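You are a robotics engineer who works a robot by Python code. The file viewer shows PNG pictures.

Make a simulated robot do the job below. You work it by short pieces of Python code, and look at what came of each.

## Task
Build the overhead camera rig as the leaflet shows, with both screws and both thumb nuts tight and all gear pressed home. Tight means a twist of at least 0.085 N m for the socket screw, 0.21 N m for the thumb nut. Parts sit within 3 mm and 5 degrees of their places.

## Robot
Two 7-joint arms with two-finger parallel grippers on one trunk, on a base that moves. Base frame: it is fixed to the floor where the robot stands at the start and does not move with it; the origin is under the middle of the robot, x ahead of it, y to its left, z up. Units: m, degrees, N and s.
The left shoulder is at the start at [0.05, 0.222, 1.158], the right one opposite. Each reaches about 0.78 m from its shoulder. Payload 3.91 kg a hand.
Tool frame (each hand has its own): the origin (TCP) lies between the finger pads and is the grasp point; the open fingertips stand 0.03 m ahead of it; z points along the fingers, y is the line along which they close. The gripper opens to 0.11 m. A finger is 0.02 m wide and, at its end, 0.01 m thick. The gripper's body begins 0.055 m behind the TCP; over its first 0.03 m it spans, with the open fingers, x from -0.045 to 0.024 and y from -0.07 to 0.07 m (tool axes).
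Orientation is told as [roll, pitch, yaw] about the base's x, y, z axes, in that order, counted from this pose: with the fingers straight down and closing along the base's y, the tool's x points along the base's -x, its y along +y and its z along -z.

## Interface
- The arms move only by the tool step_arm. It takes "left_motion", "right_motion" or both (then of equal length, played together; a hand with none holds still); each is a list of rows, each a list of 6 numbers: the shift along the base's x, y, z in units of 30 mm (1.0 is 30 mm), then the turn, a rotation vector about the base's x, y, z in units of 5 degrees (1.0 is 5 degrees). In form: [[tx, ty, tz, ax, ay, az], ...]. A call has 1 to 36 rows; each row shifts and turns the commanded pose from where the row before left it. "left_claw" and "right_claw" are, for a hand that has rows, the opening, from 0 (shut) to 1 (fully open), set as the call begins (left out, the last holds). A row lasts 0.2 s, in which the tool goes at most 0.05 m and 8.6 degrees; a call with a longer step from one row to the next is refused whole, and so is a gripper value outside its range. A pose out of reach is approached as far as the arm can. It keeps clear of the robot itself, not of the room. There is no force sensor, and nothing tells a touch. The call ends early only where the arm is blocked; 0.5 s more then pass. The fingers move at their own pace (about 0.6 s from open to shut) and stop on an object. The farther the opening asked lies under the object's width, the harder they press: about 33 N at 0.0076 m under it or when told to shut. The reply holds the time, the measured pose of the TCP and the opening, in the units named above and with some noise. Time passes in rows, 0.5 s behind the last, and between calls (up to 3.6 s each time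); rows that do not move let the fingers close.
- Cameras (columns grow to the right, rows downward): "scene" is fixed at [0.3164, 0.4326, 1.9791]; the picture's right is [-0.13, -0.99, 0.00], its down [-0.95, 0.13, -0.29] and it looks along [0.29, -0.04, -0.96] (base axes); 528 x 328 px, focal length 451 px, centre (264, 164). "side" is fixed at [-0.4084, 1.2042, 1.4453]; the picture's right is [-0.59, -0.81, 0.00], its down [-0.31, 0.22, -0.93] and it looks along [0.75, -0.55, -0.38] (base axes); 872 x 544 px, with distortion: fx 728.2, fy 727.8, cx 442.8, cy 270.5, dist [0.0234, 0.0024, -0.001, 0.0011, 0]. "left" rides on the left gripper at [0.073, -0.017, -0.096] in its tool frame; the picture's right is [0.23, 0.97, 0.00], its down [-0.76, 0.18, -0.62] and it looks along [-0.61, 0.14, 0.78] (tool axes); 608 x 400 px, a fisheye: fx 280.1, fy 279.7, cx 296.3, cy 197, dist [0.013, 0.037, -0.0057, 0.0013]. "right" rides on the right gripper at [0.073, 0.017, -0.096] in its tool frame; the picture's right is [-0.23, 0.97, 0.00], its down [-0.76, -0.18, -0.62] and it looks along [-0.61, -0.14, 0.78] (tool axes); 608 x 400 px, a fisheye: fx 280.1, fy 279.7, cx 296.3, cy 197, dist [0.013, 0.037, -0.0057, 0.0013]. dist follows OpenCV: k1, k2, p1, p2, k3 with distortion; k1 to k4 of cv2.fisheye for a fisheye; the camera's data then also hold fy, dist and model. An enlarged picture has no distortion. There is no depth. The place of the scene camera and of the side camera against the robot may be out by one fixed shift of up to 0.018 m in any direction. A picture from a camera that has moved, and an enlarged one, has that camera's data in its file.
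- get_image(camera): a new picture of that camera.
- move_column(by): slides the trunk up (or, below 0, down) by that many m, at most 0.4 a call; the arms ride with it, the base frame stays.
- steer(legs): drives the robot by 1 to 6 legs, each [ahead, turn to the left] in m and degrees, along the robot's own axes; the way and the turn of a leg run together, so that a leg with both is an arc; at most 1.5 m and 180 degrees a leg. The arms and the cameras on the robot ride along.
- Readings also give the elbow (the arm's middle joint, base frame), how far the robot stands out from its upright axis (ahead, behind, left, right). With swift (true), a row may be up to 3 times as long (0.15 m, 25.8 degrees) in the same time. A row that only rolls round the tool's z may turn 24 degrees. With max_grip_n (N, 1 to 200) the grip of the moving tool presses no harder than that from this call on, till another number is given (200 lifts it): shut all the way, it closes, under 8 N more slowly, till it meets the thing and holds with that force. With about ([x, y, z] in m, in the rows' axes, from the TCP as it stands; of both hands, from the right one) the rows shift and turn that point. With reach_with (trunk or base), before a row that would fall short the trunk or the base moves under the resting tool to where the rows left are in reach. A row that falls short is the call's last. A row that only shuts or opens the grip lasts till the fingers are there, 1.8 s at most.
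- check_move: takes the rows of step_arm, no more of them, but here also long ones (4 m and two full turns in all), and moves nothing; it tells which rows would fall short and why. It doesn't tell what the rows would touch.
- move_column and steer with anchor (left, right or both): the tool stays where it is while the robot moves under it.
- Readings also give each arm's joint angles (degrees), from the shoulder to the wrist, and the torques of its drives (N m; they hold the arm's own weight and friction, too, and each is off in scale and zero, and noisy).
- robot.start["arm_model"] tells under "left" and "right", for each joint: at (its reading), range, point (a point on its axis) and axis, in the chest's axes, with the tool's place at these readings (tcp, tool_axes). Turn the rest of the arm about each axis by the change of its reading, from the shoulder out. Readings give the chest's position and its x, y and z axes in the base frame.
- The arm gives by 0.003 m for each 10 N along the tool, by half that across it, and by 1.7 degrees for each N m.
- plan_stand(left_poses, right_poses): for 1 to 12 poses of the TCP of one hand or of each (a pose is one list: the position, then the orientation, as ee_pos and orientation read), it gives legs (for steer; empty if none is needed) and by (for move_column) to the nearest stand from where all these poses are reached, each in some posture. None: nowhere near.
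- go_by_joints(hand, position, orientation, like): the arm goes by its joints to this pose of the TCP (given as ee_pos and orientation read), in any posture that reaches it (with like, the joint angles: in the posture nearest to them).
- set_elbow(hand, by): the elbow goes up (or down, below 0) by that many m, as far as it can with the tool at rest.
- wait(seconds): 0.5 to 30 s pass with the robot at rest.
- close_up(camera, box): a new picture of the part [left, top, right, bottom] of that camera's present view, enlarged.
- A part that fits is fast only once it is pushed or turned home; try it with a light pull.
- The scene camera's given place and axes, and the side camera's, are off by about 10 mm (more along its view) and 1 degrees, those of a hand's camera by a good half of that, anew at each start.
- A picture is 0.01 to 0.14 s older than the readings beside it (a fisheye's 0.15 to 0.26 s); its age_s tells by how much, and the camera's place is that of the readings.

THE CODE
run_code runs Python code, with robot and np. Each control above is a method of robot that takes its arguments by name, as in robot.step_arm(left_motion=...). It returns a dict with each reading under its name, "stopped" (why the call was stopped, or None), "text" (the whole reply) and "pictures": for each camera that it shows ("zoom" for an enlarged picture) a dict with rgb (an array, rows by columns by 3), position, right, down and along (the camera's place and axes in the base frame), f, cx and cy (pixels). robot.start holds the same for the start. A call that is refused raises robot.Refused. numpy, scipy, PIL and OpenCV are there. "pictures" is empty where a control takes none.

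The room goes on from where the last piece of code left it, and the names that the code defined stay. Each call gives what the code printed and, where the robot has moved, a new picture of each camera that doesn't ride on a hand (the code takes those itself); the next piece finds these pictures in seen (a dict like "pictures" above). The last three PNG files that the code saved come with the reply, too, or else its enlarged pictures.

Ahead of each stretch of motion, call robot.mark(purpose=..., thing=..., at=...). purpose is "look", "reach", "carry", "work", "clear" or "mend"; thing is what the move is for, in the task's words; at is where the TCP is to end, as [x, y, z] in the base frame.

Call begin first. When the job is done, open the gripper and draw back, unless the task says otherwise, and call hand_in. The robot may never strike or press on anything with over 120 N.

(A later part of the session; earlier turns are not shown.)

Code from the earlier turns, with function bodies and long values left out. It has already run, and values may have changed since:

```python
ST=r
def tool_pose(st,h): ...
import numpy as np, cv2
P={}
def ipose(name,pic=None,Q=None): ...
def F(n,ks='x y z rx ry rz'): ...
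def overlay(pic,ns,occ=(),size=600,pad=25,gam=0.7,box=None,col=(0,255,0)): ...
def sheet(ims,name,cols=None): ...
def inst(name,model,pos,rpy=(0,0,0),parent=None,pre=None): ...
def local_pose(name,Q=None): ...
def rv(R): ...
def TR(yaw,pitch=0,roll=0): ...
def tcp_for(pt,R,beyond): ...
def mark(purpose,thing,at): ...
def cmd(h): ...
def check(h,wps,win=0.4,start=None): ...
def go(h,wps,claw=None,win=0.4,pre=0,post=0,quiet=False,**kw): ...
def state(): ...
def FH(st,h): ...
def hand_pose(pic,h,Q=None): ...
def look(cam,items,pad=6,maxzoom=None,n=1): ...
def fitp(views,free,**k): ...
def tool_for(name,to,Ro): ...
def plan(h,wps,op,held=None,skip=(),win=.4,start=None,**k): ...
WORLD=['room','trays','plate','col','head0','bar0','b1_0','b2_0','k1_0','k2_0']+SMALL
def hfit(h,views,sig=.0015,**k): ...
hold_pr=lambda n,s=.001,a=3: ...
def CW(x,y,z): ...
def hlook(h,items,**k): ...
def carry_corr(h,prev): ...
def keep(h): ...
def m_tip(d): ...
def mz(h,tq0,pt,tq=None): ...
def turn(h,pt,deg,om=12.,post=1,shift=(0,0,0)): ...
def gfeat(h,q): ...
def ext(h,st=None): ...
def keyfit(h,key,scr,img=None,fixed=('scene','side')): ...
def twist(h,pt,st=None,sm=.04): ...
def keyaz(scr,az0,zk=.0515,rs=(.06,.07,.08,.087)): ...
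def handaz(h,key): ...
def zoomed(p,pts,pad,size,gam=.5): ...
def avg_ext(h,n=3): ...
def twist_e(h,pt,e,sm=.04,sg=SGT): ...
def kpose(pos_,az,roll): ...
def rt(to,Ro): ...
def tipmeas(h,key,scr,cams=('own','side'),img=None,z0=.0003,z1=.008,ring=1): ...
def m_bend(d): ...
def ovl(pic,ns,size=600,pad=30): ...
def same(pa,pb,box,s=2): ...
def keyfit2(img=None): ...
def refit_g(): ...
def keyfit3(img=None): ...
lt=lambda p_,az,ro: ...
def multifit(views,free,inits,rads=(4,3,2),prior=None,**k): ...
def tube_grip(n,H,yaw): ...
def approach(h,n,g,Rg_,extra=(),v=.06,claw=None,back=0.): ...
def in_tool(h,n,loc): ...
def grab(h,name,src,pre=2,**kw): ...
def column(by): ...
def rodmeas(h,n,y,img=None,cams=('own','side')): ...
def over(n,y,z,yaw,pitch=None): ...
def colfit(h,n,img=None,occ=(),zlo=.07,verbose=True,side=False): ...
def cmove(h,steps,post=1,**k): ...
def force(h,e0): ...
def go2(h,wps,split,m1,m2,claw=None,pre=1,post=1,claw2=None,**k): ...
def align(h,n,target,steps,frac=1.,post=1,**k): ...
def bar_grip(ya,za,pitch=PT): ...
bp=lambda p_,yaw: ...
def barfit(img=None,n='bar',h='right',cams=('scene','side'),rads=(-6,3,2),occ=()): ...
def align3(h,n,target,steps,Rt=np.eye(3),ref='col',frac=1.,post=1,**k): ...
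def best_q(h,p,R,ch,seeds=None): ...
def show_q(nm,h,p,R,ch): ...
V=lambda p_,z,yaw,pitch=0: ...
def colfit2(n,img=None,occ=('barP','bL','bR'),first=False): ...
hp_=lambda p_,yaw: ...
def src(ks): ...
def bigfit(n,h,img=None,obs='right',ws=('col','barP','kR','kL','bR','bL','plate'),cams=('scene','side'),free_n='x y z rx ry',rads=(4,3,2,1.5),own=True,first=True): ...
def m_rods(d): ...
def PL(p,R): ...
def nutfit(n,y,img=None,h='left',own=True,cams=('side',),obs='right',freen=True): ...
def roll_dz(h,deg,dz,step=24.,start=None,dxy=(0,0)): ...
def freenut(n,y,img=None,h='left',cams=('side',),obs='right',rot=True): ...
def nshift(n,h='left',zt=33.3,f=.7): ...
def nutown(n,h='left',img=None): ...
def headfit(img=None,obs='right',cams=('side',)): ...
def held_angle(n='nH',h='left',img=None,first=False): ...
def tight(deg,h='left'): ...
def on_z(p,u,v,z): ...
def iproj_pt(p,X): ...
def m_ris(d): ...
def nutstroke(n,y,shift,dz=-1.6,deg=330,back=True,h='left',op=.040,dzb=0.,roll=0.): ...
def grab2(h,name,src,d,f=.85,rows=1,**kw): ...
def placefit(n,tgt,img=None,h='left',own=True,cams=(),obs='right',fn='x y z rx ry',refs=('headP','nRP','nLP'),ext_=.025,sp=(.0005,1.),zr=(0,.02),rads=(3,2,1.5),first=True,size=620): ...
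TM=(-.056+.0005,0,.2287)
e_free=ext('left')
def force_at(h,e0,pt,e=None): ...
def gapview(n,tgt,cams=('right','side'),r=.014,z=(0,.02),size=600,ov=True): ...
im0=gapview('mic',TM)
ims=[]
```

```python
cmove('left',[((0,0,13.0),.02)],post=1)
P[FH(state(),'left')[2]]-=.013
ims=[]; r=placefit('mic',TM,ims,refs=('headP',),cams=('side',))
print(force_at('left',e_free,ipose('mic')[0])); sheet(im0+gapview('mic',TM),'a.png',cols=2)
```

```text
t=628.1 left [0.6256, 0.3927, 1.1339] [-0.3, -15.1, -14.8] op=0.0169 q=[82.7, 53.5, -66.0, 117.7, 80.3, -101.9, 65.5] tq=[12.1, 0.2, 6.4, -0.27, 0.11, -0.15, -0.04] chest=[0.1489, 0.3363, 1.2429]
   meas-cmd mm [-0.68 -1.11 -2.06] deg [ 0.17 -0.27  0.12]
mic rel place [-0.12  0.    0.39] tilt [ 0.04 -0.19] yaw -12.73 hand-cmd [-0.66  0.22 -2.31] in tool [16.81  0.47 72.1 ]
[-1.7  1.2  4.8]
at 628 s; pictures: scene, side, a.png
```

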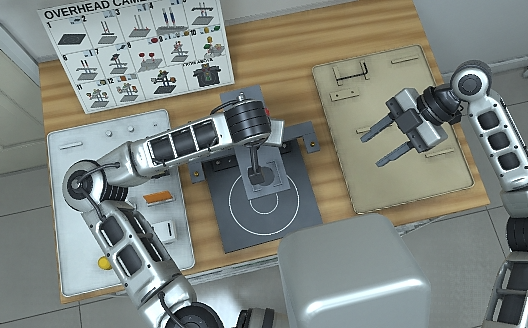

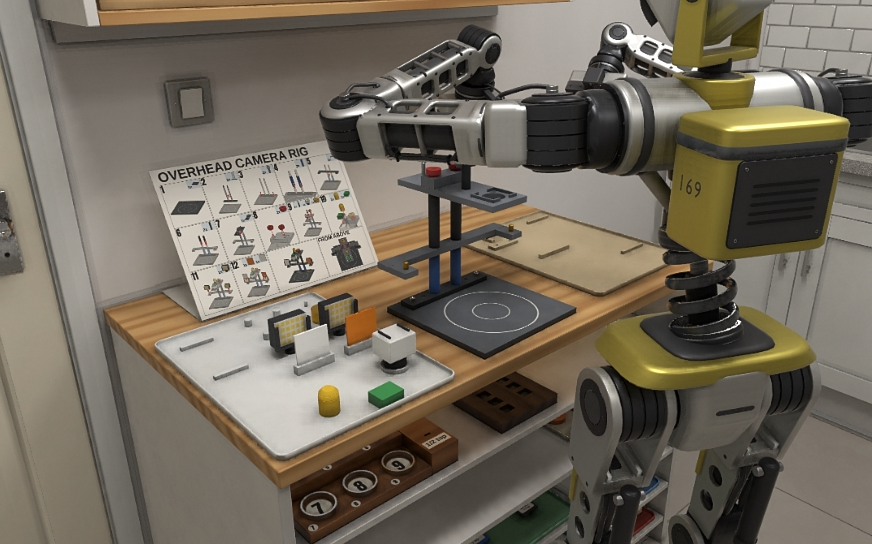

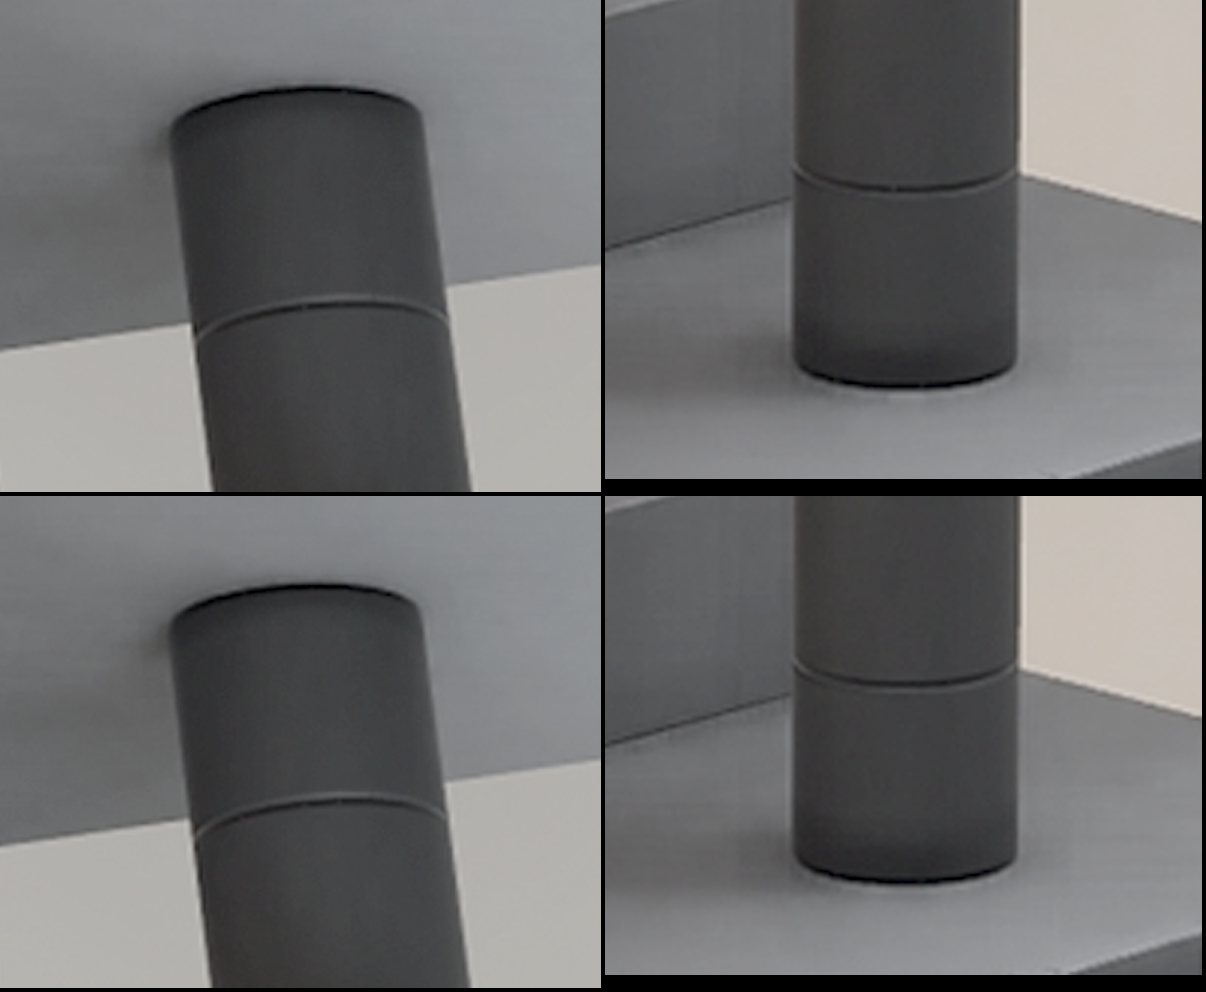

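```python
inst('micP','mic',(-.0556,0,.229),parent='col'); WORLD.append('micP')
tk,Rk=ipose('camera0'); yk=np.degrees(rv(Rk))[2]
ps=look('side',['camera0'],pad=8,n=2); pc=look('scene',['camera0'],pad=8,n=2)
tc,Rc=cmd('left'); Rg=TR(yk,10); g=tcp_for(tk+[0,0,.052],Rg,.018)
w=[(tc+Rc[:,0]*.035+[0,0,.025],Rc,.1,41),(np.array([.545,.50,1.13]),TR(-5,12),.22,41),(g-Rg[:,2]*.11,Rg,.22,41),(g-Rg[:,2]*.055,Rg,.1,41)]
plan('left',w+[(g,Rg,.06)],.07,skip=('camera0',)); check('left',w+[(g,Rg,.06)])
sheet([overlay(ps,['camera0'],size=600),overlay(pc,['camera0'],size=500)],'a.png')
```

```text
19 rows; ik err 0.0264; q min [  57.   54. -103.  118.   48. -104.   60.] max [ 84. 117. -61. 143.  90. -49.  73.] end [  57.  102. -103.  132.   48.  -49.   73.] elbow [0.338 0.818 1.262]
   near: finger-nLP 22.9@0
19 rows; left hand would fall short: row 8, 9, 10, 11 (row 8: joint 4 at its end (1 is at the shoulder); short by 0.042 m and 2.0 degrees; another posture of the arm reaches the last pose; with reach_with the robot looks for a place from which the rows are in reach)
    0 [  83.   54.  -65.  118.   81. -102.   66.] err 0.0000 elbow [0.529 0.678 1.228]
    3 [  83.   64.  -62.  130.   88. -104.   73.] err 0.0000 elbow [0.499 0.722 1.234]
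    6 [ 73.  93. -64. 143.  88. -91.  69.] err 0.0045 elbow [0.379 0.806 1.251]
    9 [ 63. 117. -83. 143.  72. -65.  60.] err 0.0231 elbow [0.27  0.821 1.298]
    12 [ 59. 112. -95. 141.  59. -55.  65.] err 0.0000 elbow [0.294 0.822 1.289]
    15 [  57.  106. -100.  136.   52.  -51.   70.] err 0.0000 elbow [0.321 0.821 1.273]
    18 [  57.  102. -103.  132.   48.  -49.   73.] err 0.0000 elbow [0.338 0.818 1.262]
at 628 s; pictures: scene, side, a.png
```

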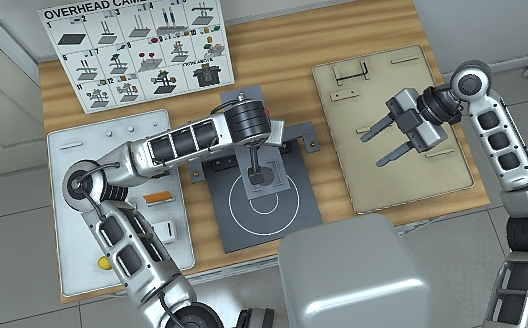

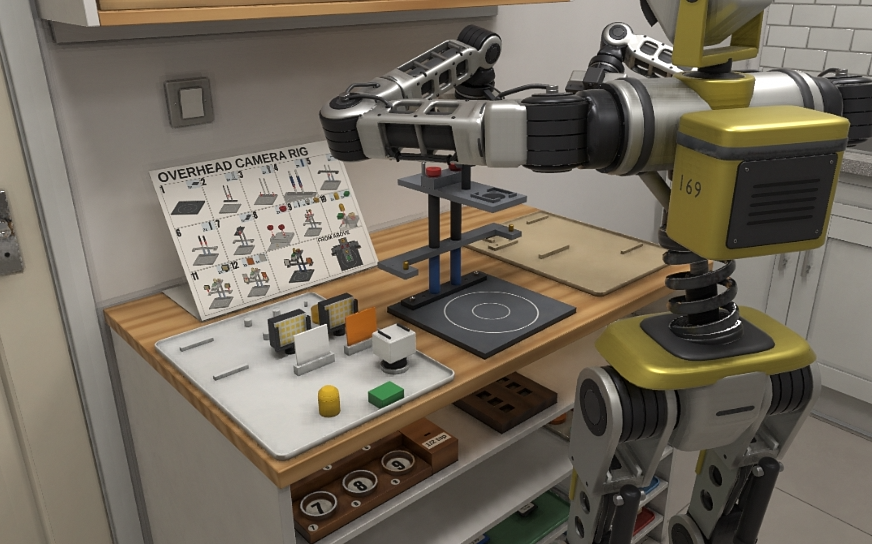

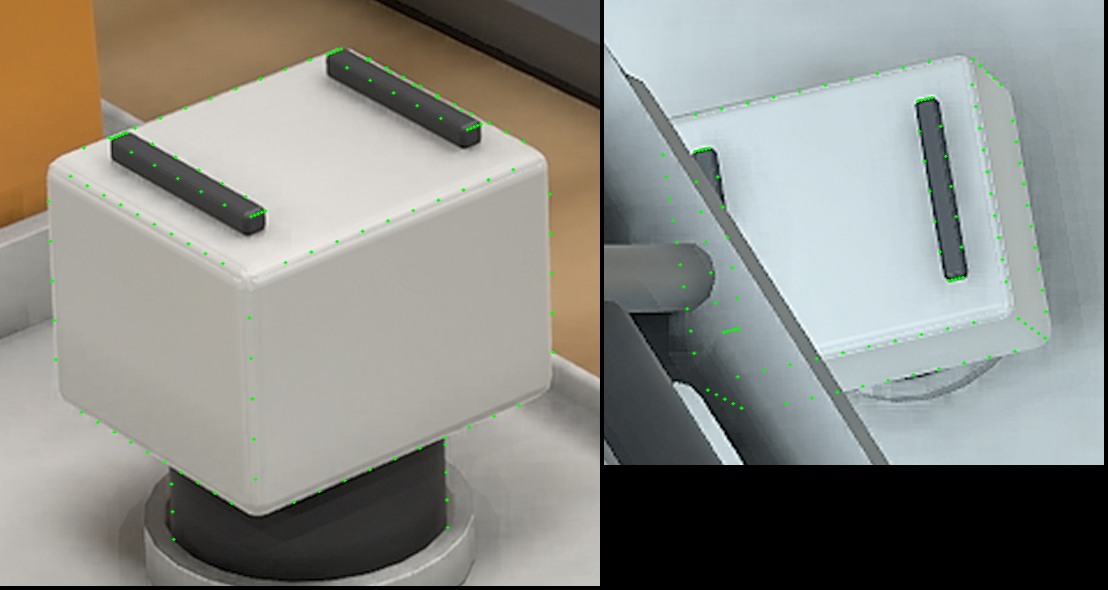

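```python
Rg=TR(yk,0); g=tcp_for(tk+[0,0,.052],Rg,.014)
w=[(tc-Rc[:,2]*.05,Rc,.1,41),(np.array([.605,.52,1.13]),TR(-5,5),.22,41),(g+[.02,-.005,.11],Rg,.22,41),(g-Rg[:,2]*.055,Rg,.1,41)]
plan('left',w+[(g,Rg,.06)],.07,skip=('camera0',)); check('left',w+[(g,Rg,.06)])
```

```text
20 rows; ik err 0.0000; q min [  52.   53.  -95.  117.   67. -108.   53.] max [ 87. 106. -62. 132.  92. -53.  66.] end [ 52.  98. -95. 126.  67. -53.  61.] elbow [0.356 0.814 1.256]
   near: finger-micP 5.8@4, finger-nLP 23.4@0
20 rows; every row is in reach
    0 [  83.   53.  -65.  117.   82. -103.   65.] err 0.0000 elbow [0.53  0.677 1.229]
    4 [  85.   63.  -62.  120.   90. -107.   65.] err 0.0000 elbow [0.503 0.716 1.238]
    8 [ 70.  93. -67. 129.  90. -90.  57.] err 0.0000 elbow [0.38  0.806 1.249]
    12 [ 58. 106. -84. 132.  79. -66.  54.] err 0.0000 elbow [0.322 0.82  1.278]
    16 [ 54. 101. -92. 128.  70. -57.  59.] err 0.0000 elbow [0.343 0.817 1.266]
    19 [ 52.  98. -95. 126.  67. -53.  61.] err 0.0000 elbow [0.356 0.814 1.256]
at 628 s; pictures: scene, side
```

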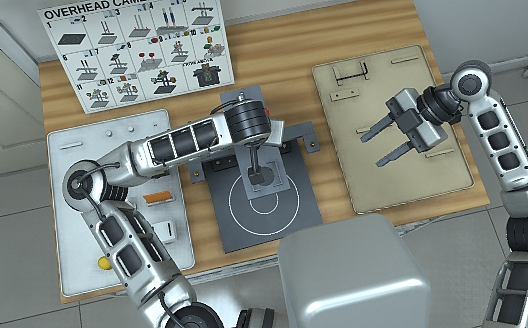

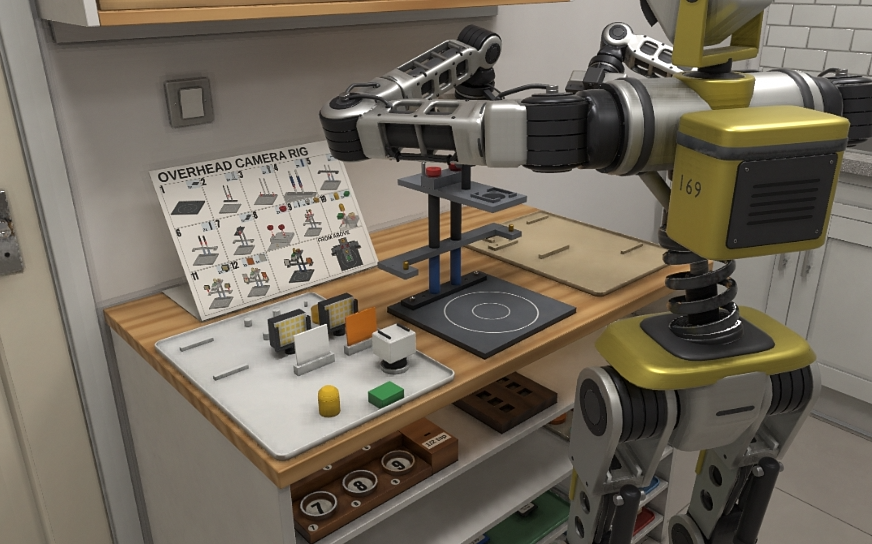

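```python
w=[(tc-Rc[:,2]*.055+[-.012,0,0],Rc,.1,41),(np.array([.595,.52,1.15]),TR(-5,5),.22,41),(g+[.02,-.005,.11],Rg,.22,41),(g-Rg[:,2]*.055,Rg,.1,41)]
plan('left',w,.07,skip=('camera0',))
go2('left',w,5,('clear','microphone',w[0][0]),('reach','camera',g),claw=.072,pre=1,post=2)
wp,im=approach('left','camera0',g,Rg)
print(np.round(wp[0]-cmd('left')[0],4)); sheet([im],'a.png')
```

```text
16 rows; ik err 0.0000; q min [  57.   53.  -89.  118.   75. -109.   53.] max [ 88. 106. -60. 132.  95. -61.  68.] end [ 57. 105. -89. 131.  75. -61.  56.] elbow [0.326 0.819 1.276]
   near: finger-micP 14.3@4, finger-nLP 23.7@0
t=633.0 left [0.5012, 0.6408, 0.9399] [0.0, -0.1, 6.0] op=0.0716 q=[66.4, 106.1, -95.6, 131.9, 75.0, -64.7, 55.0] tq=[2.28, 3.69, 4.12, 1.02, 0.11, -0.07, -0.07] chest=[0.1478, 0.3364, 1.2346]
   meas-cmd mm [ 0.17  1.84 -3.32] deg [ 0.01 -0.1   0.16]
hand-cmd [-0.31  1.49 -2.6 ]
[ 0.0003 -0.0015 -0.0524]
at 633 s; pictures: scene, side, a.png
```

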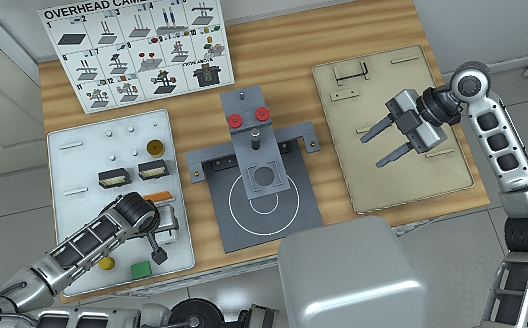

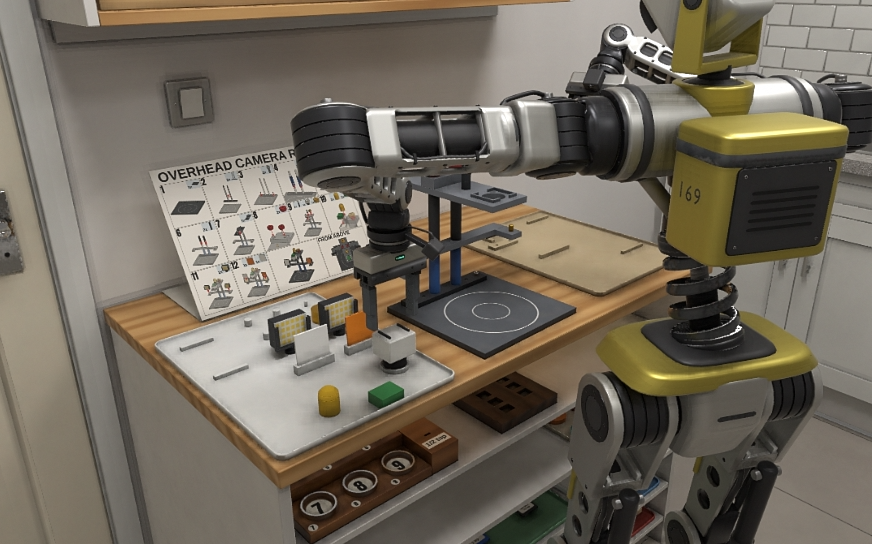

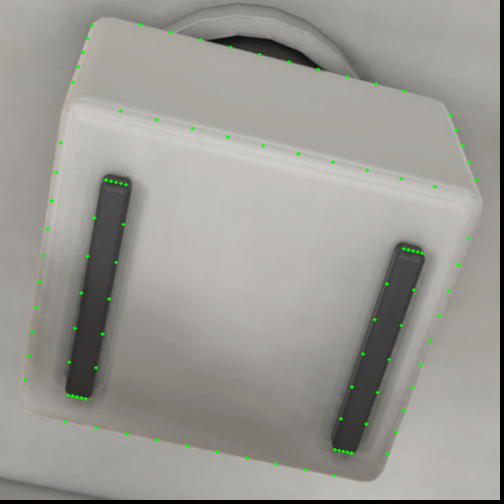

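```python
wp=(wp[0]+[0,0,.003],wp[1],.07)
prev=keep('left'); go('left',[wp],post=2); carry_corr('left',prev)
S=state(); p=hlook('left',['camera0'],pad=20,n=2); hfit('left',[(p,['camera0'])],rads=(-6,3,2),verbose=False)
d=in_tool('left','camera0',(0,0,.069)); print(d)
grab2('left','cam','camera0',(0,d[1]))
S=state(); p=hlook('left',['cam'],pad=20,n=2); ps=look('side',['cam'],pad=8,n=2)
fitp([(p,['cam']),(ps,['cam'])],F('cam')+FH(S,'left')[:3],rads=(-6,3,2),prior={**hold_pr('cam',.001,1),**{k:(P[k],.001) for k in FH(S,'left')[:3]}}); print(local_pose('cam')[0]*1000, np.round(ipose('cam')[1][:,2],4))
sheet([overlay(p,['cam'],size=600,pad=60),overlay(ps,['cam'],size=600,pad=60)],'a.png')
TK=(-.125+.0005,0,.2287-.0273)
tc,Rc=cmd('left'); top,Rt=tool_for('cam',CW(TK[0],0,.229+.006+.006),ipose('col')[1])
w=[(tc+[0,0,.03],Rc,.08,41),(tc+[.025,-.005,.13],Rc,.2,41),(np.array([.565,.53,1.15]),Rt,.22,41),(top+[-.002,0.01,.016],Rt,.2,41),(top,Rt,.05,41)]
plan('left',w,.055,held='cam'); check('left',w)
```

```text
t=634.7 left [0.4999, 0.6369, 0.8918] [0.0, 0.0, 5.6] op=0.0716 q=[61.9, 100.1, -101.1, 127.5, 67.9, -56.8, 59.1] tq=[2.56, 4.38, 3.61, 1.26, 0.08, -0.05, -0.06] chest=[0.1478, 0.3364, 1.2346]
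   meas-cmd mm [-1.44 -0.57 -2.02] deg [ 0.07 -0.11 -0.04]
hand-cmd [-1.45  0.32 -0.83]
[-1.249   1.0486  1.7749]
opening 0.0559
cam.x=-1.00(0.13) cam.y=0.49(0.15) cam.z=70.94(0.14) cam.rx=-0.29(0.13) cam.ry=0.52(0.12) cam.rz=-0.11(0.15) h342left.x=-0.71(0.67) h342left.y=0.36(0.43) h342left.z=0.41(0.43)
   left/cam n=86/100 mad=0.41 side/cam n=81/94 mad=0.30
[-1.0011  0.4887 70.9436] [ 0.0096 -0.0042  0.9999]
16 rows; ik err 0.0000; q min [  62.   49. -100.  118.   69. -110.   52.] max [ 90. 106. -63. 132. 103. -58.  98.] end [  88.   49.  -68.  118.   99. -109.   98.] elbow [0.54  0.656 1.236]
   near: held-trays 4.4@0, held-room 10.3@0, held-headP 10.8@15
16 rows; every row is in reach
    0 [  62.  101. -100.  128.   69.  -58.   58.] err 0.0000 elbow [0.341 0.818 1.248]
    3 [ 68. 106. -91. 132.  80. -70.  53.] err 0.0000 elbow [0.316 0.822 1.258]
    6 [ 78.  98. -73. 131.  95. -92.  60.] err 0.0000 elbow [0.352 0.815 1.245]
    9 [  86.   75.  -63.  124.  102. -109.   79.] err 0.0000 elbow [0.457 0.761 1.238]
    12 [  90.   53.  -66.  120.  101. -110.   97.] err 0.0000 elbow [0.532 0.673 1.241]
    15 [  88.   49.  -68.  118.   99. -109.   98.] err 0.0000 elbow [0.54  0.656 1.236]
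at 636 s; pictures: scene, side, a.png
```

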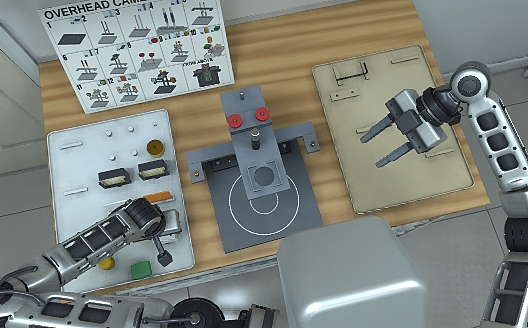

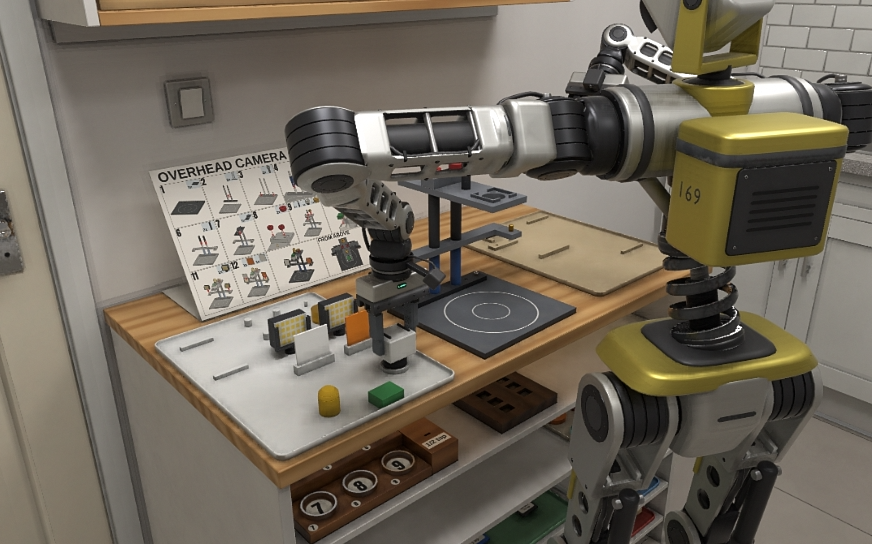

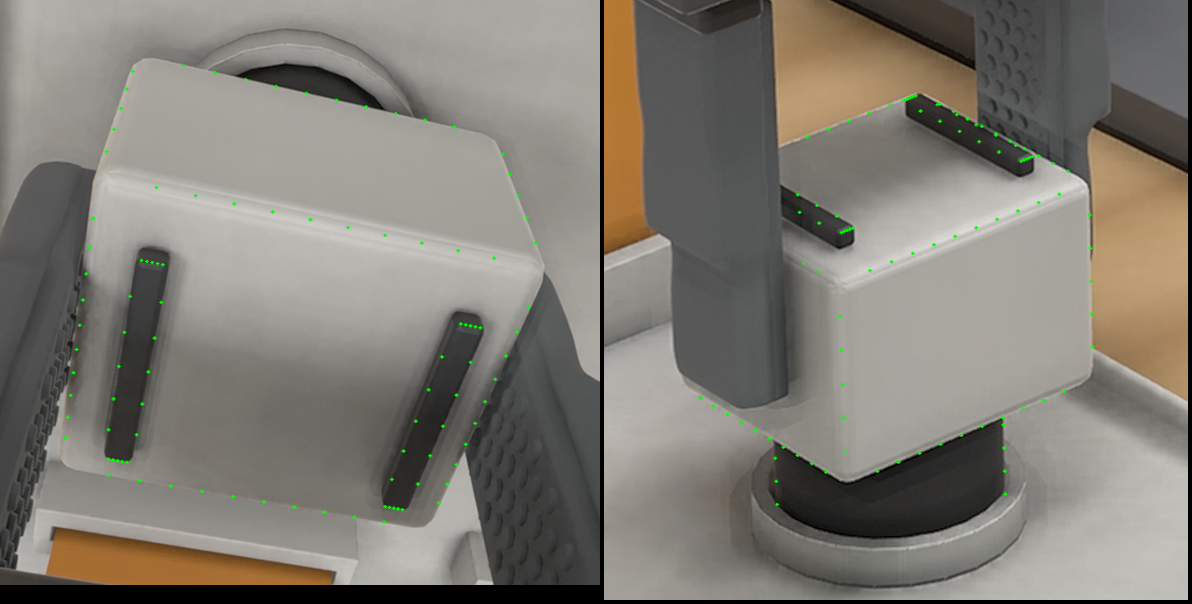

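```python
mark('carry','camera',top-[0,0,.039])
go('left',w,post=2)
ims=[]; placefit('cam',TK,ims,refs=('headP','micP'),cams=('side',),fn='x y z rx ry rz',ext_=.035,zr=(.027,.04),first=False); sheet(ims,'a.png')
```

```text
t=639.2 left [0.5592, 0.3828, 1.1411] [0.0, -0.6, 7.7] op=0.0559 q=[98.1, 50.5, -78.9, 118.3, 102.4, -102.7, 97.4] tq=[10.49, -0.59, 5.36, -1.46, 0.07, 0.0, -0.08] chest=[0.1491, 0.3361, 1.2311]
   meas-cmd mm [ 0.85 -0.51 -1.42] deg [ 0.38 -0.04 -0.15]
cam rel place [ 0.41 -0.41 38.8 ] tilt [-0.65 -0.08] yaw -0.40 hand-cmd [ 0.06 -0.43 -1.03] in tool [-1.28  0.19 70.72]
at 639 s; pictures: scene, side, a.png
```

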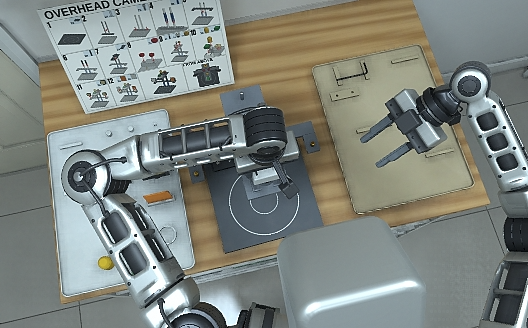

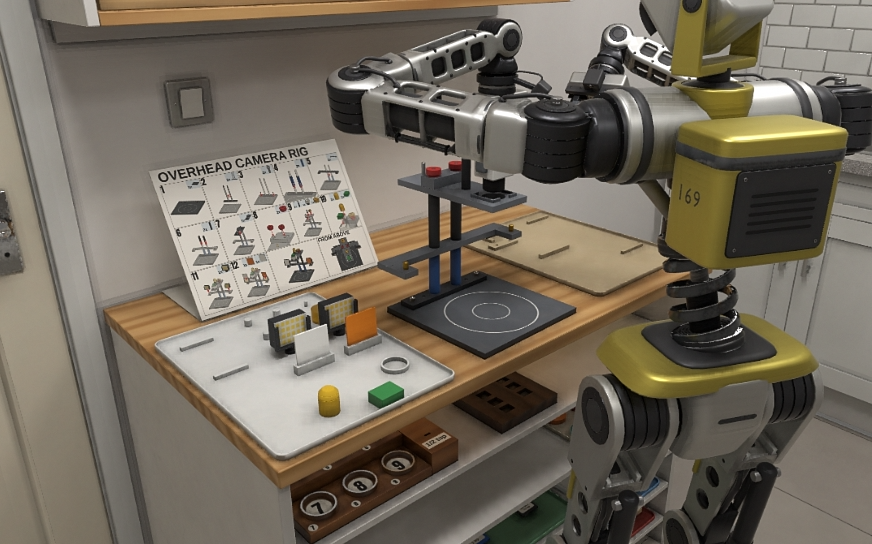

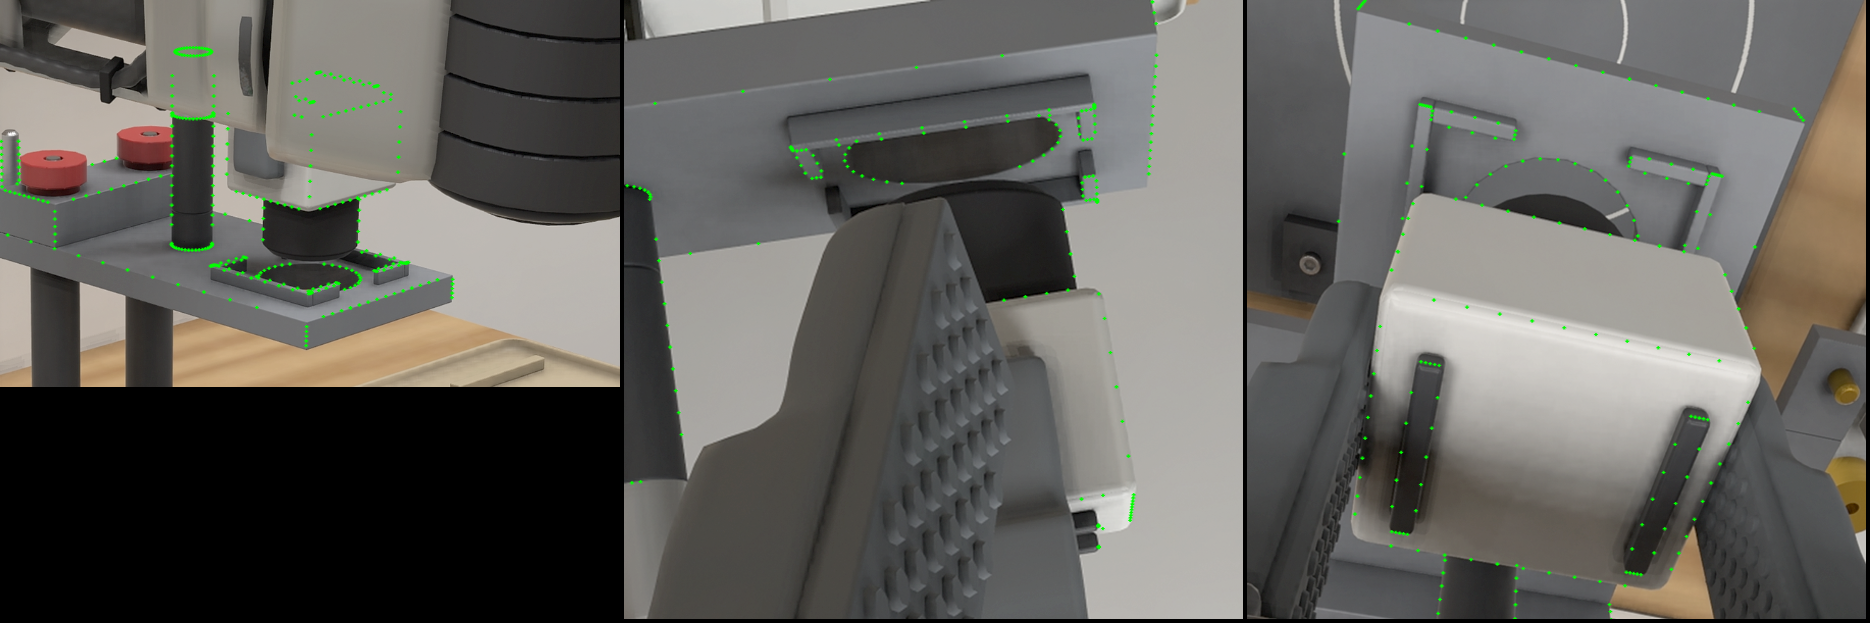

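```python
e_free=ext('left')
align3('left','cam',(TK[0]*1000,0),[(TK[2]*1000+32,.03),(TK[2]*1000+9.5,.03)],post=2)
ims=[]; placefit('cam',TK,ims,refs=('headP','micP'),cams=('side',),fn='x y z rx ry rz',ext_=.035,zr=(.027,.04),first=False); sheet(ims,'a.png')
print(force_at('left',e_free,ipose('cam')[0]))
```

```text
t=641.1 left [0.5575, 0.3833, 1.1126] [-0.5, 0.1, 8.2] op=0.0559 q=[94.5, 51.8, -80.4, 119.8, 98.9, -99.4, 97.3] tq=[10.81, -0.42, 5.56, -0.96, 0.11, 0.01, -0.06] chest=[0.149, 0.3361, 1.2311]
   meas-cmd mm [-1.16 -0.55 -0.63] deg [-0.04 -0.04 -0.06]
cam rel place [ 0.36 -0.12  9.62] tilt [0.09 0.33] yaw 0.13 hand-cmd [ 0.46 -0.05 -0.85] in tool [-1.31  0.13 70.77]
[-0.2  0.   0.7]
at 641 s; pictures: scene, side, a.png
```

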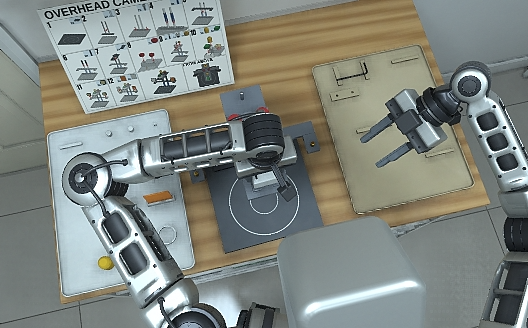

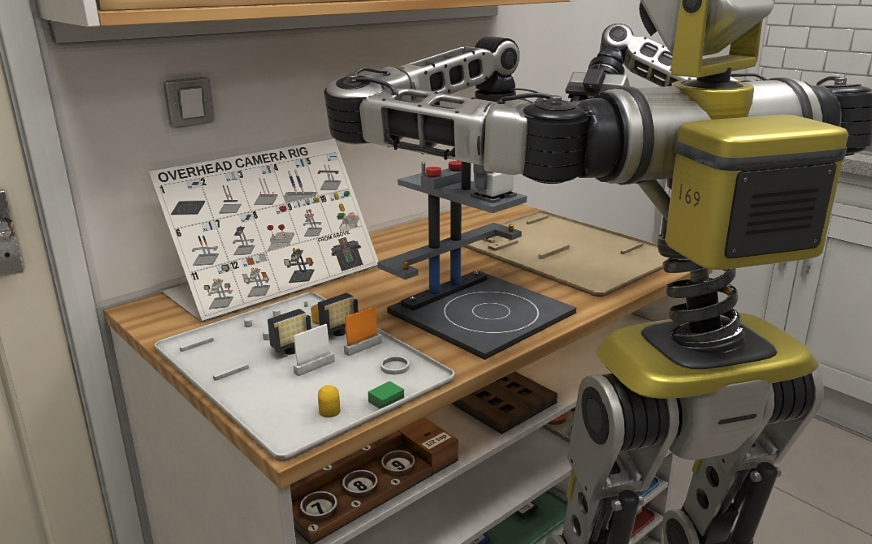

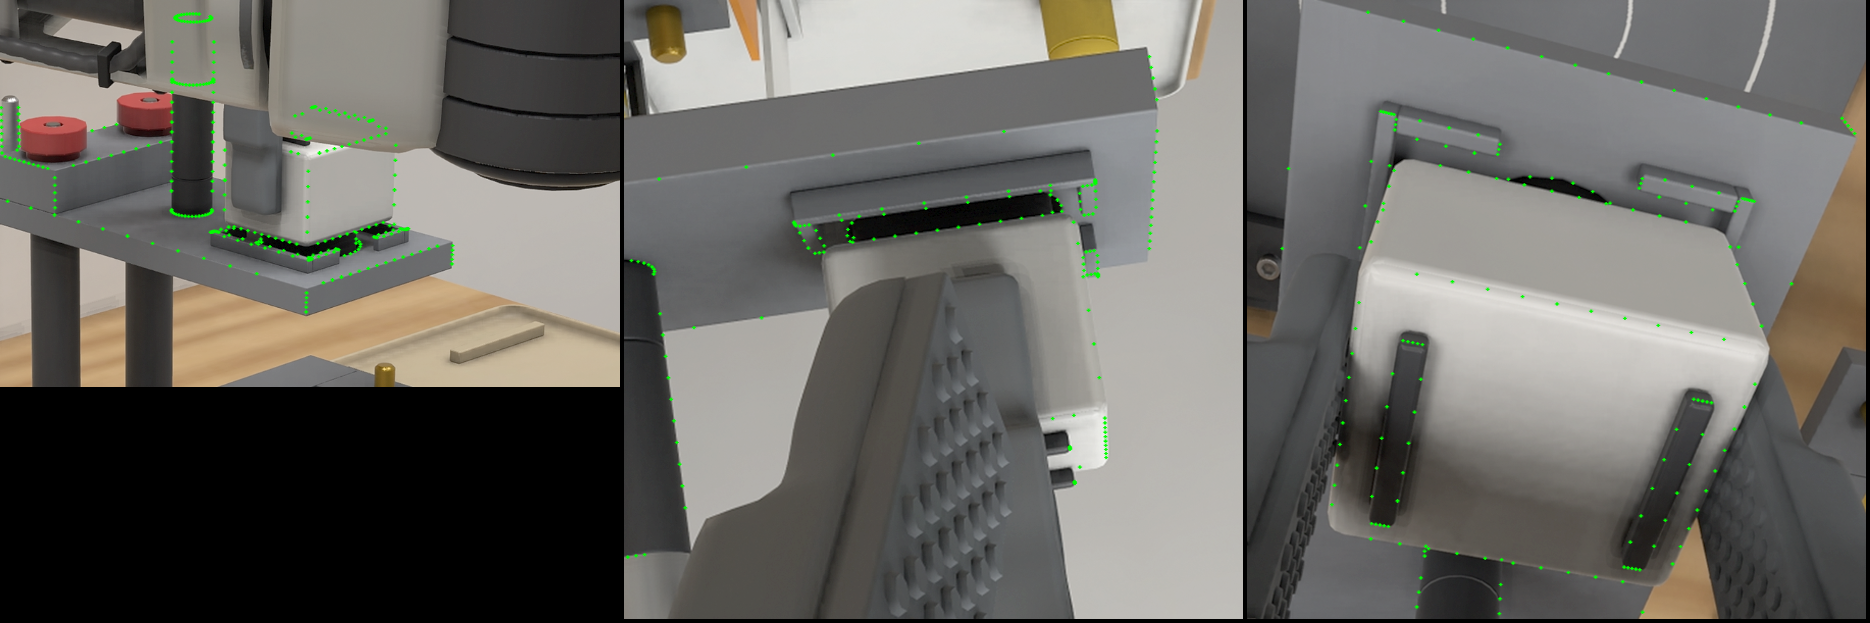

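```python
cmove('left',[((-.3,.1,-8.0),.012)],post=1)
print(force_at('left',e_free,ipose('cam')[0]), np.round(tool_pose(ST,'left')[0]-cmd('left')[0],4))
S=state(); dz=(tool_pose(ST,'left')[0]-hand_pose(None,'left')[0])[2]; P[FH(S,'left')[2]]+=dz*.8
ims=[]; placefit('cam',TK,ims,refs=('headP','micP'),cams=('side',),fn='x y z rx ry rz',ext_=.035,zr=(.027,.04),first=False); sheet(ims,'a.png')
```

```text
t=642.6 left [0.5586, 0.3831, 1.1044] [-0.5, 0.1, 8.2] op=0.0559 q=[93.4, 52.1, -80.9, 120.4, 97.8, -98.5, 97.4] tq=[10.46, -1.15, 5.36, -1.17, 0.14, -0.06, -0.08] chest=[0.149, 0.3361, 1.2311]
   meas-cmd mm [ 0.25 -0.81 -0.83] deg [-0.04 -0.04 -0.06]
[-0.1  0.2  0.1] [ 0.0002 -0.0008 -0.0008]
cam rel place [-0.51  0.4   1.57] tilt [-0.16  0.36] yaw 0.08 hand-cmd [-0.39  0.28 -0.95] in tool [-1.51  0.18 70.73]
at 643 s; pictures: scene, side, a.png
```

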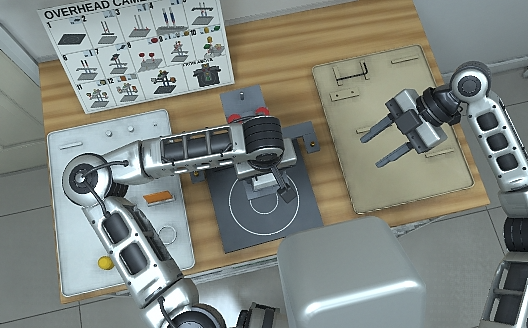

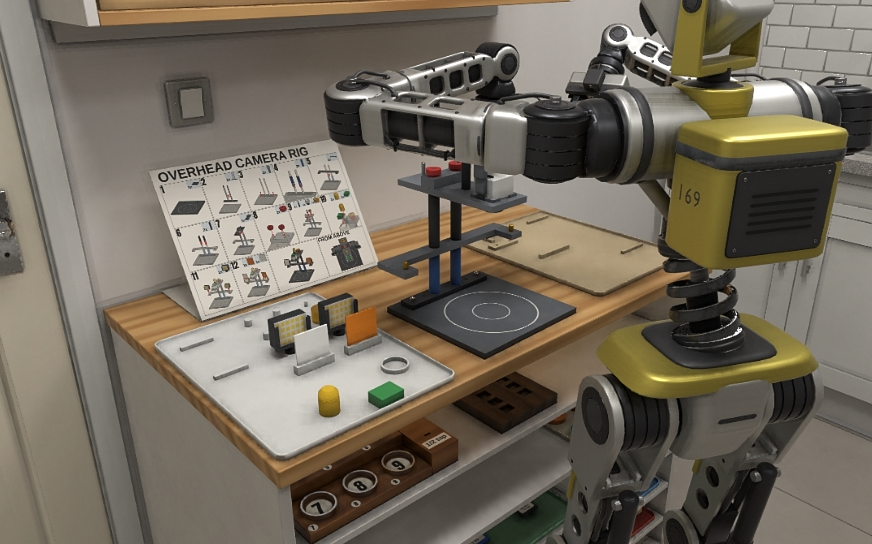

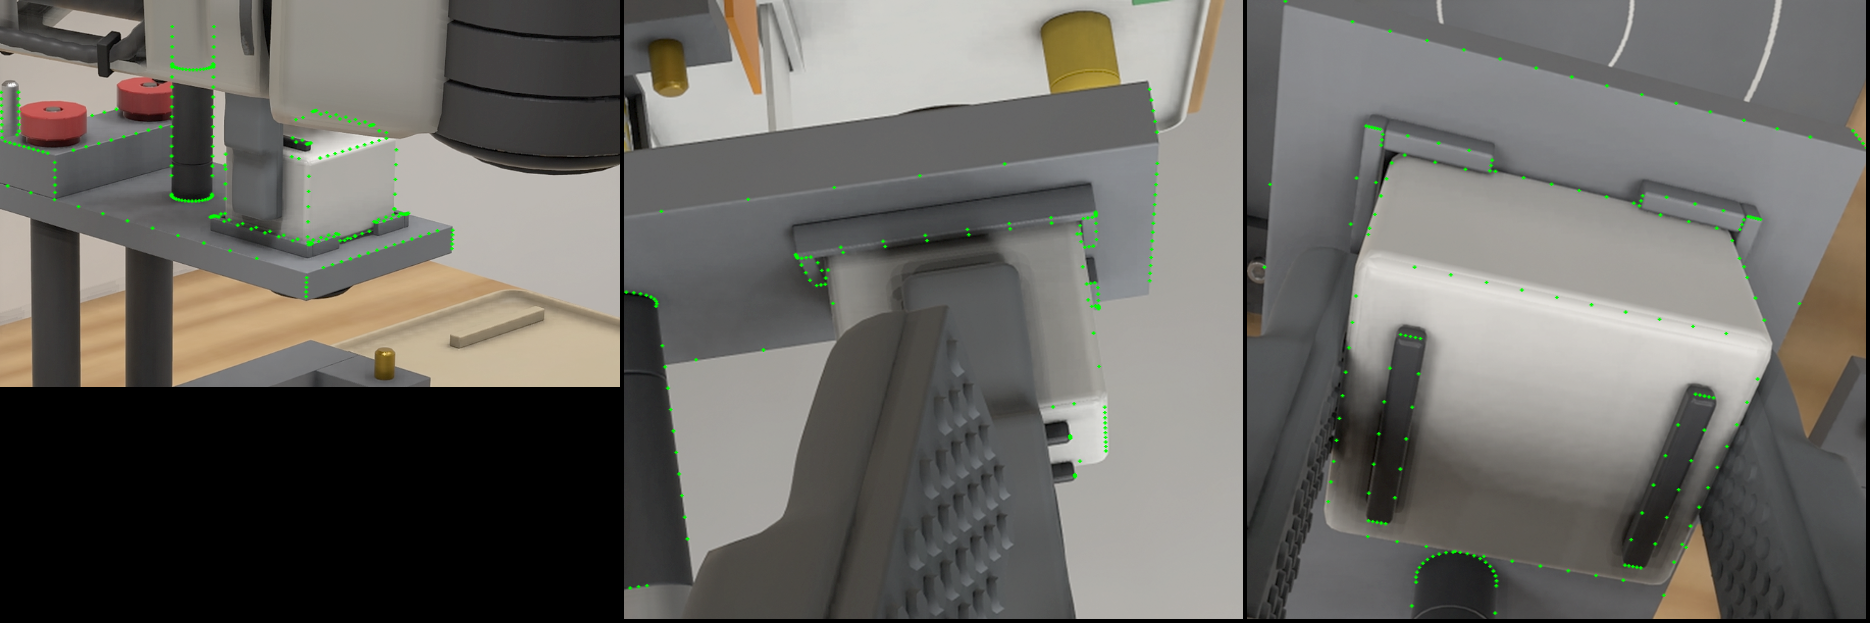

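```python
def pmove(h,steps,post=1,**k):
    """pressing move; carries the hand's correction by the measured, not the commanded, step"""
    t0=hand_pose(None,h)[0]; m0=tool_pose(ST,h)[0]; cmove(h,steps,post=post,**k); S=state()
    dz=t0[2]+(tool_pose(ST,h)[0]-m0)[2]-hand_pose(None,h)[0][2]; P[FH(S,h)[2]]+=dz
mark('work','camera',cmd('left')[0]-[0,0,.002])
pmove('left',[((.3,-.3,-9.5),.015)])
print(force_at('left',e_free,ipose('cam')[0]))
ims=[]; placefit('cam',TK,ims,refs=('headP','micP'),cams=('side',),fn='x y z rx ry rz',ext_=.035,zr=(.027,.04),first=False); sheet(ims,'a.png')
```

```text
t=644.1 left [0.5592, 0.3838, 1.102] [-0.3, -0.3, 8.1] op=0.0559 q=[93.1, 51.9, -81.0, 120.2, 97.2, -98.6, 97.3] tq=[5.13, -1.38, 0.68, -0.47, -0.02, 0.39, -0.05] chest=[0.1475, 0.3356, 1.2319]
   meas-cmd mm [0.51 0.15 6.27] deg [ 0.21 -0.41 -0.16]
[  0.3  -1.6 -18.2]
cam rel place [1.22 0.39 0.14] tilt [-0.73  0.04] yaw 0.08 hand-cmd [0.45 0.34 7.06] in tool [-1.66  0.17 70.68]
at 644 s; pictures: scene, side, a.png
```

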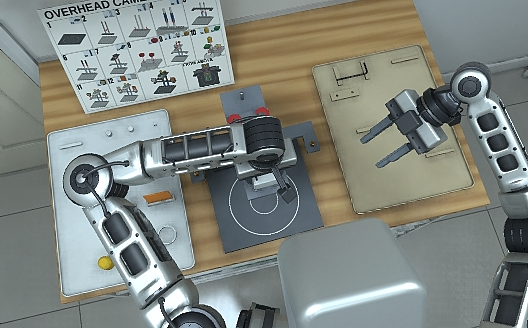

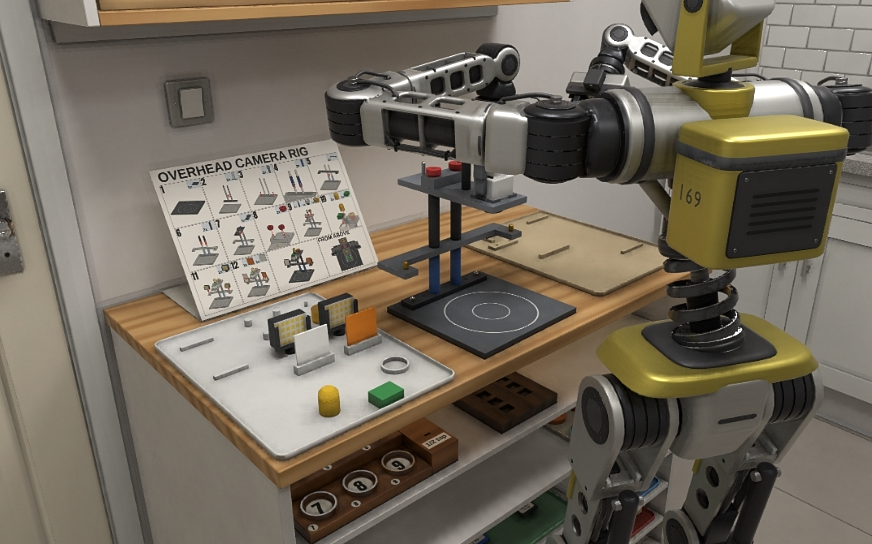

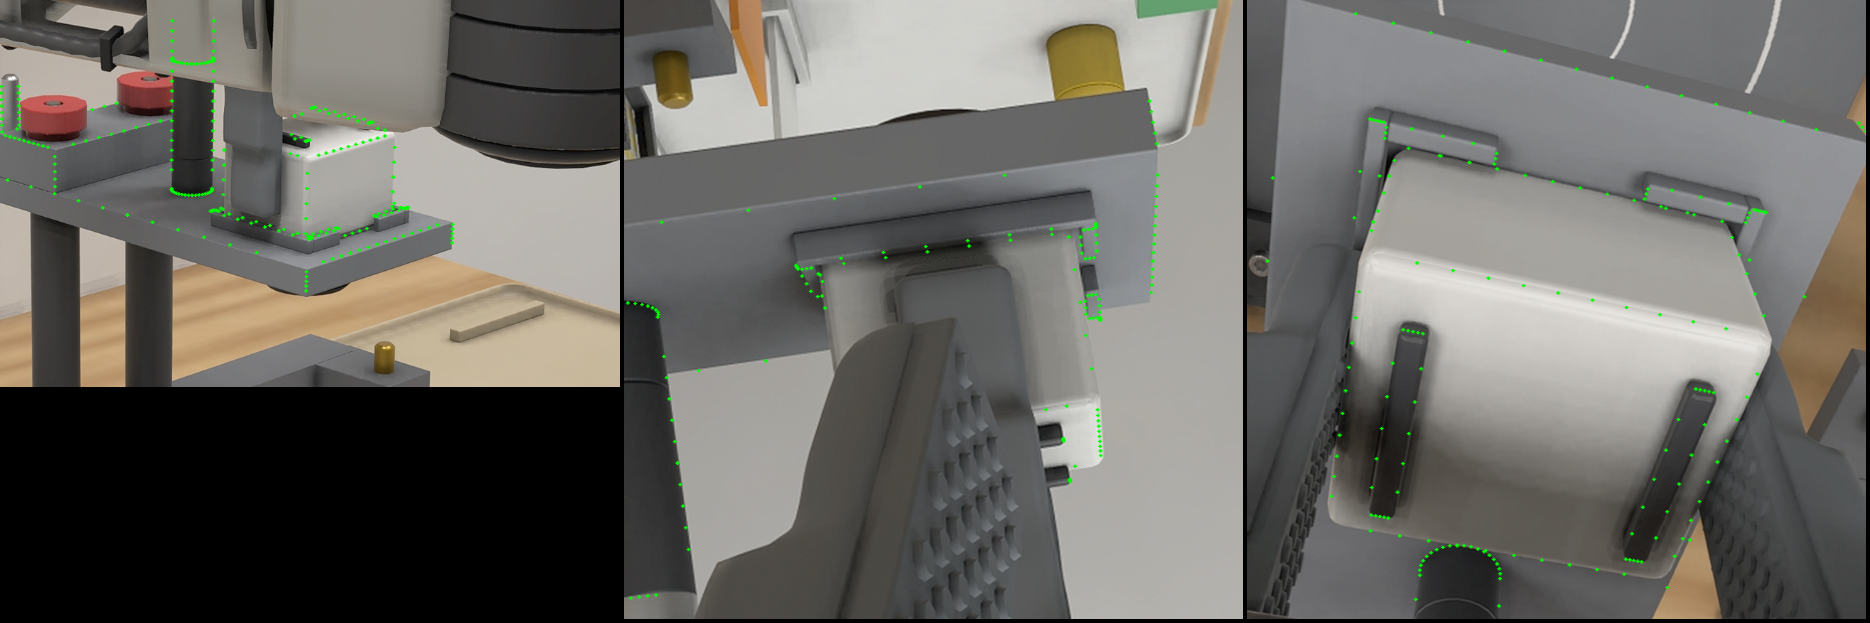

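```python
pmove('left',[((0,0,10.2),.02)])
print(force_at('left',e_free,ipose('cam')[0]))
ims=[]; placefit('cam',TK,ims,refs=('headP','micP'),cams=('side',),fn='x y z rx ry rz',ext_=.035,zr=(.027,.04),first=False); sheet(ims,'a.png')
```

```text
t=645.4 left [0.5569, 0.3838, 1.1037] [-0.5, 0.1, 8.3] op=0.0559 q=[93.3, 52.0, -80.6, 120.3, 97.9, -98.8, 97.3] tq=[11.36, -0.85, 5.41, -0.72, 0.11, -0.11, -0.01] chest=[0.1487, 0.3357, 1.2312]
   meas-cmd mm [-1.79  0.15 -2.23] deg [-0.04 -0.04  0.04]
[-0.2  0.5  1. ]
cam rel place [0.08 0.23 1.33] tilt [-0.69  0.46] yaw -0.08 hand-cmd [-0.36  0.57 -2.09] in tool [-1.8  -0.05 70.52]
at 645 s; pictures: scene, side, a.png
```

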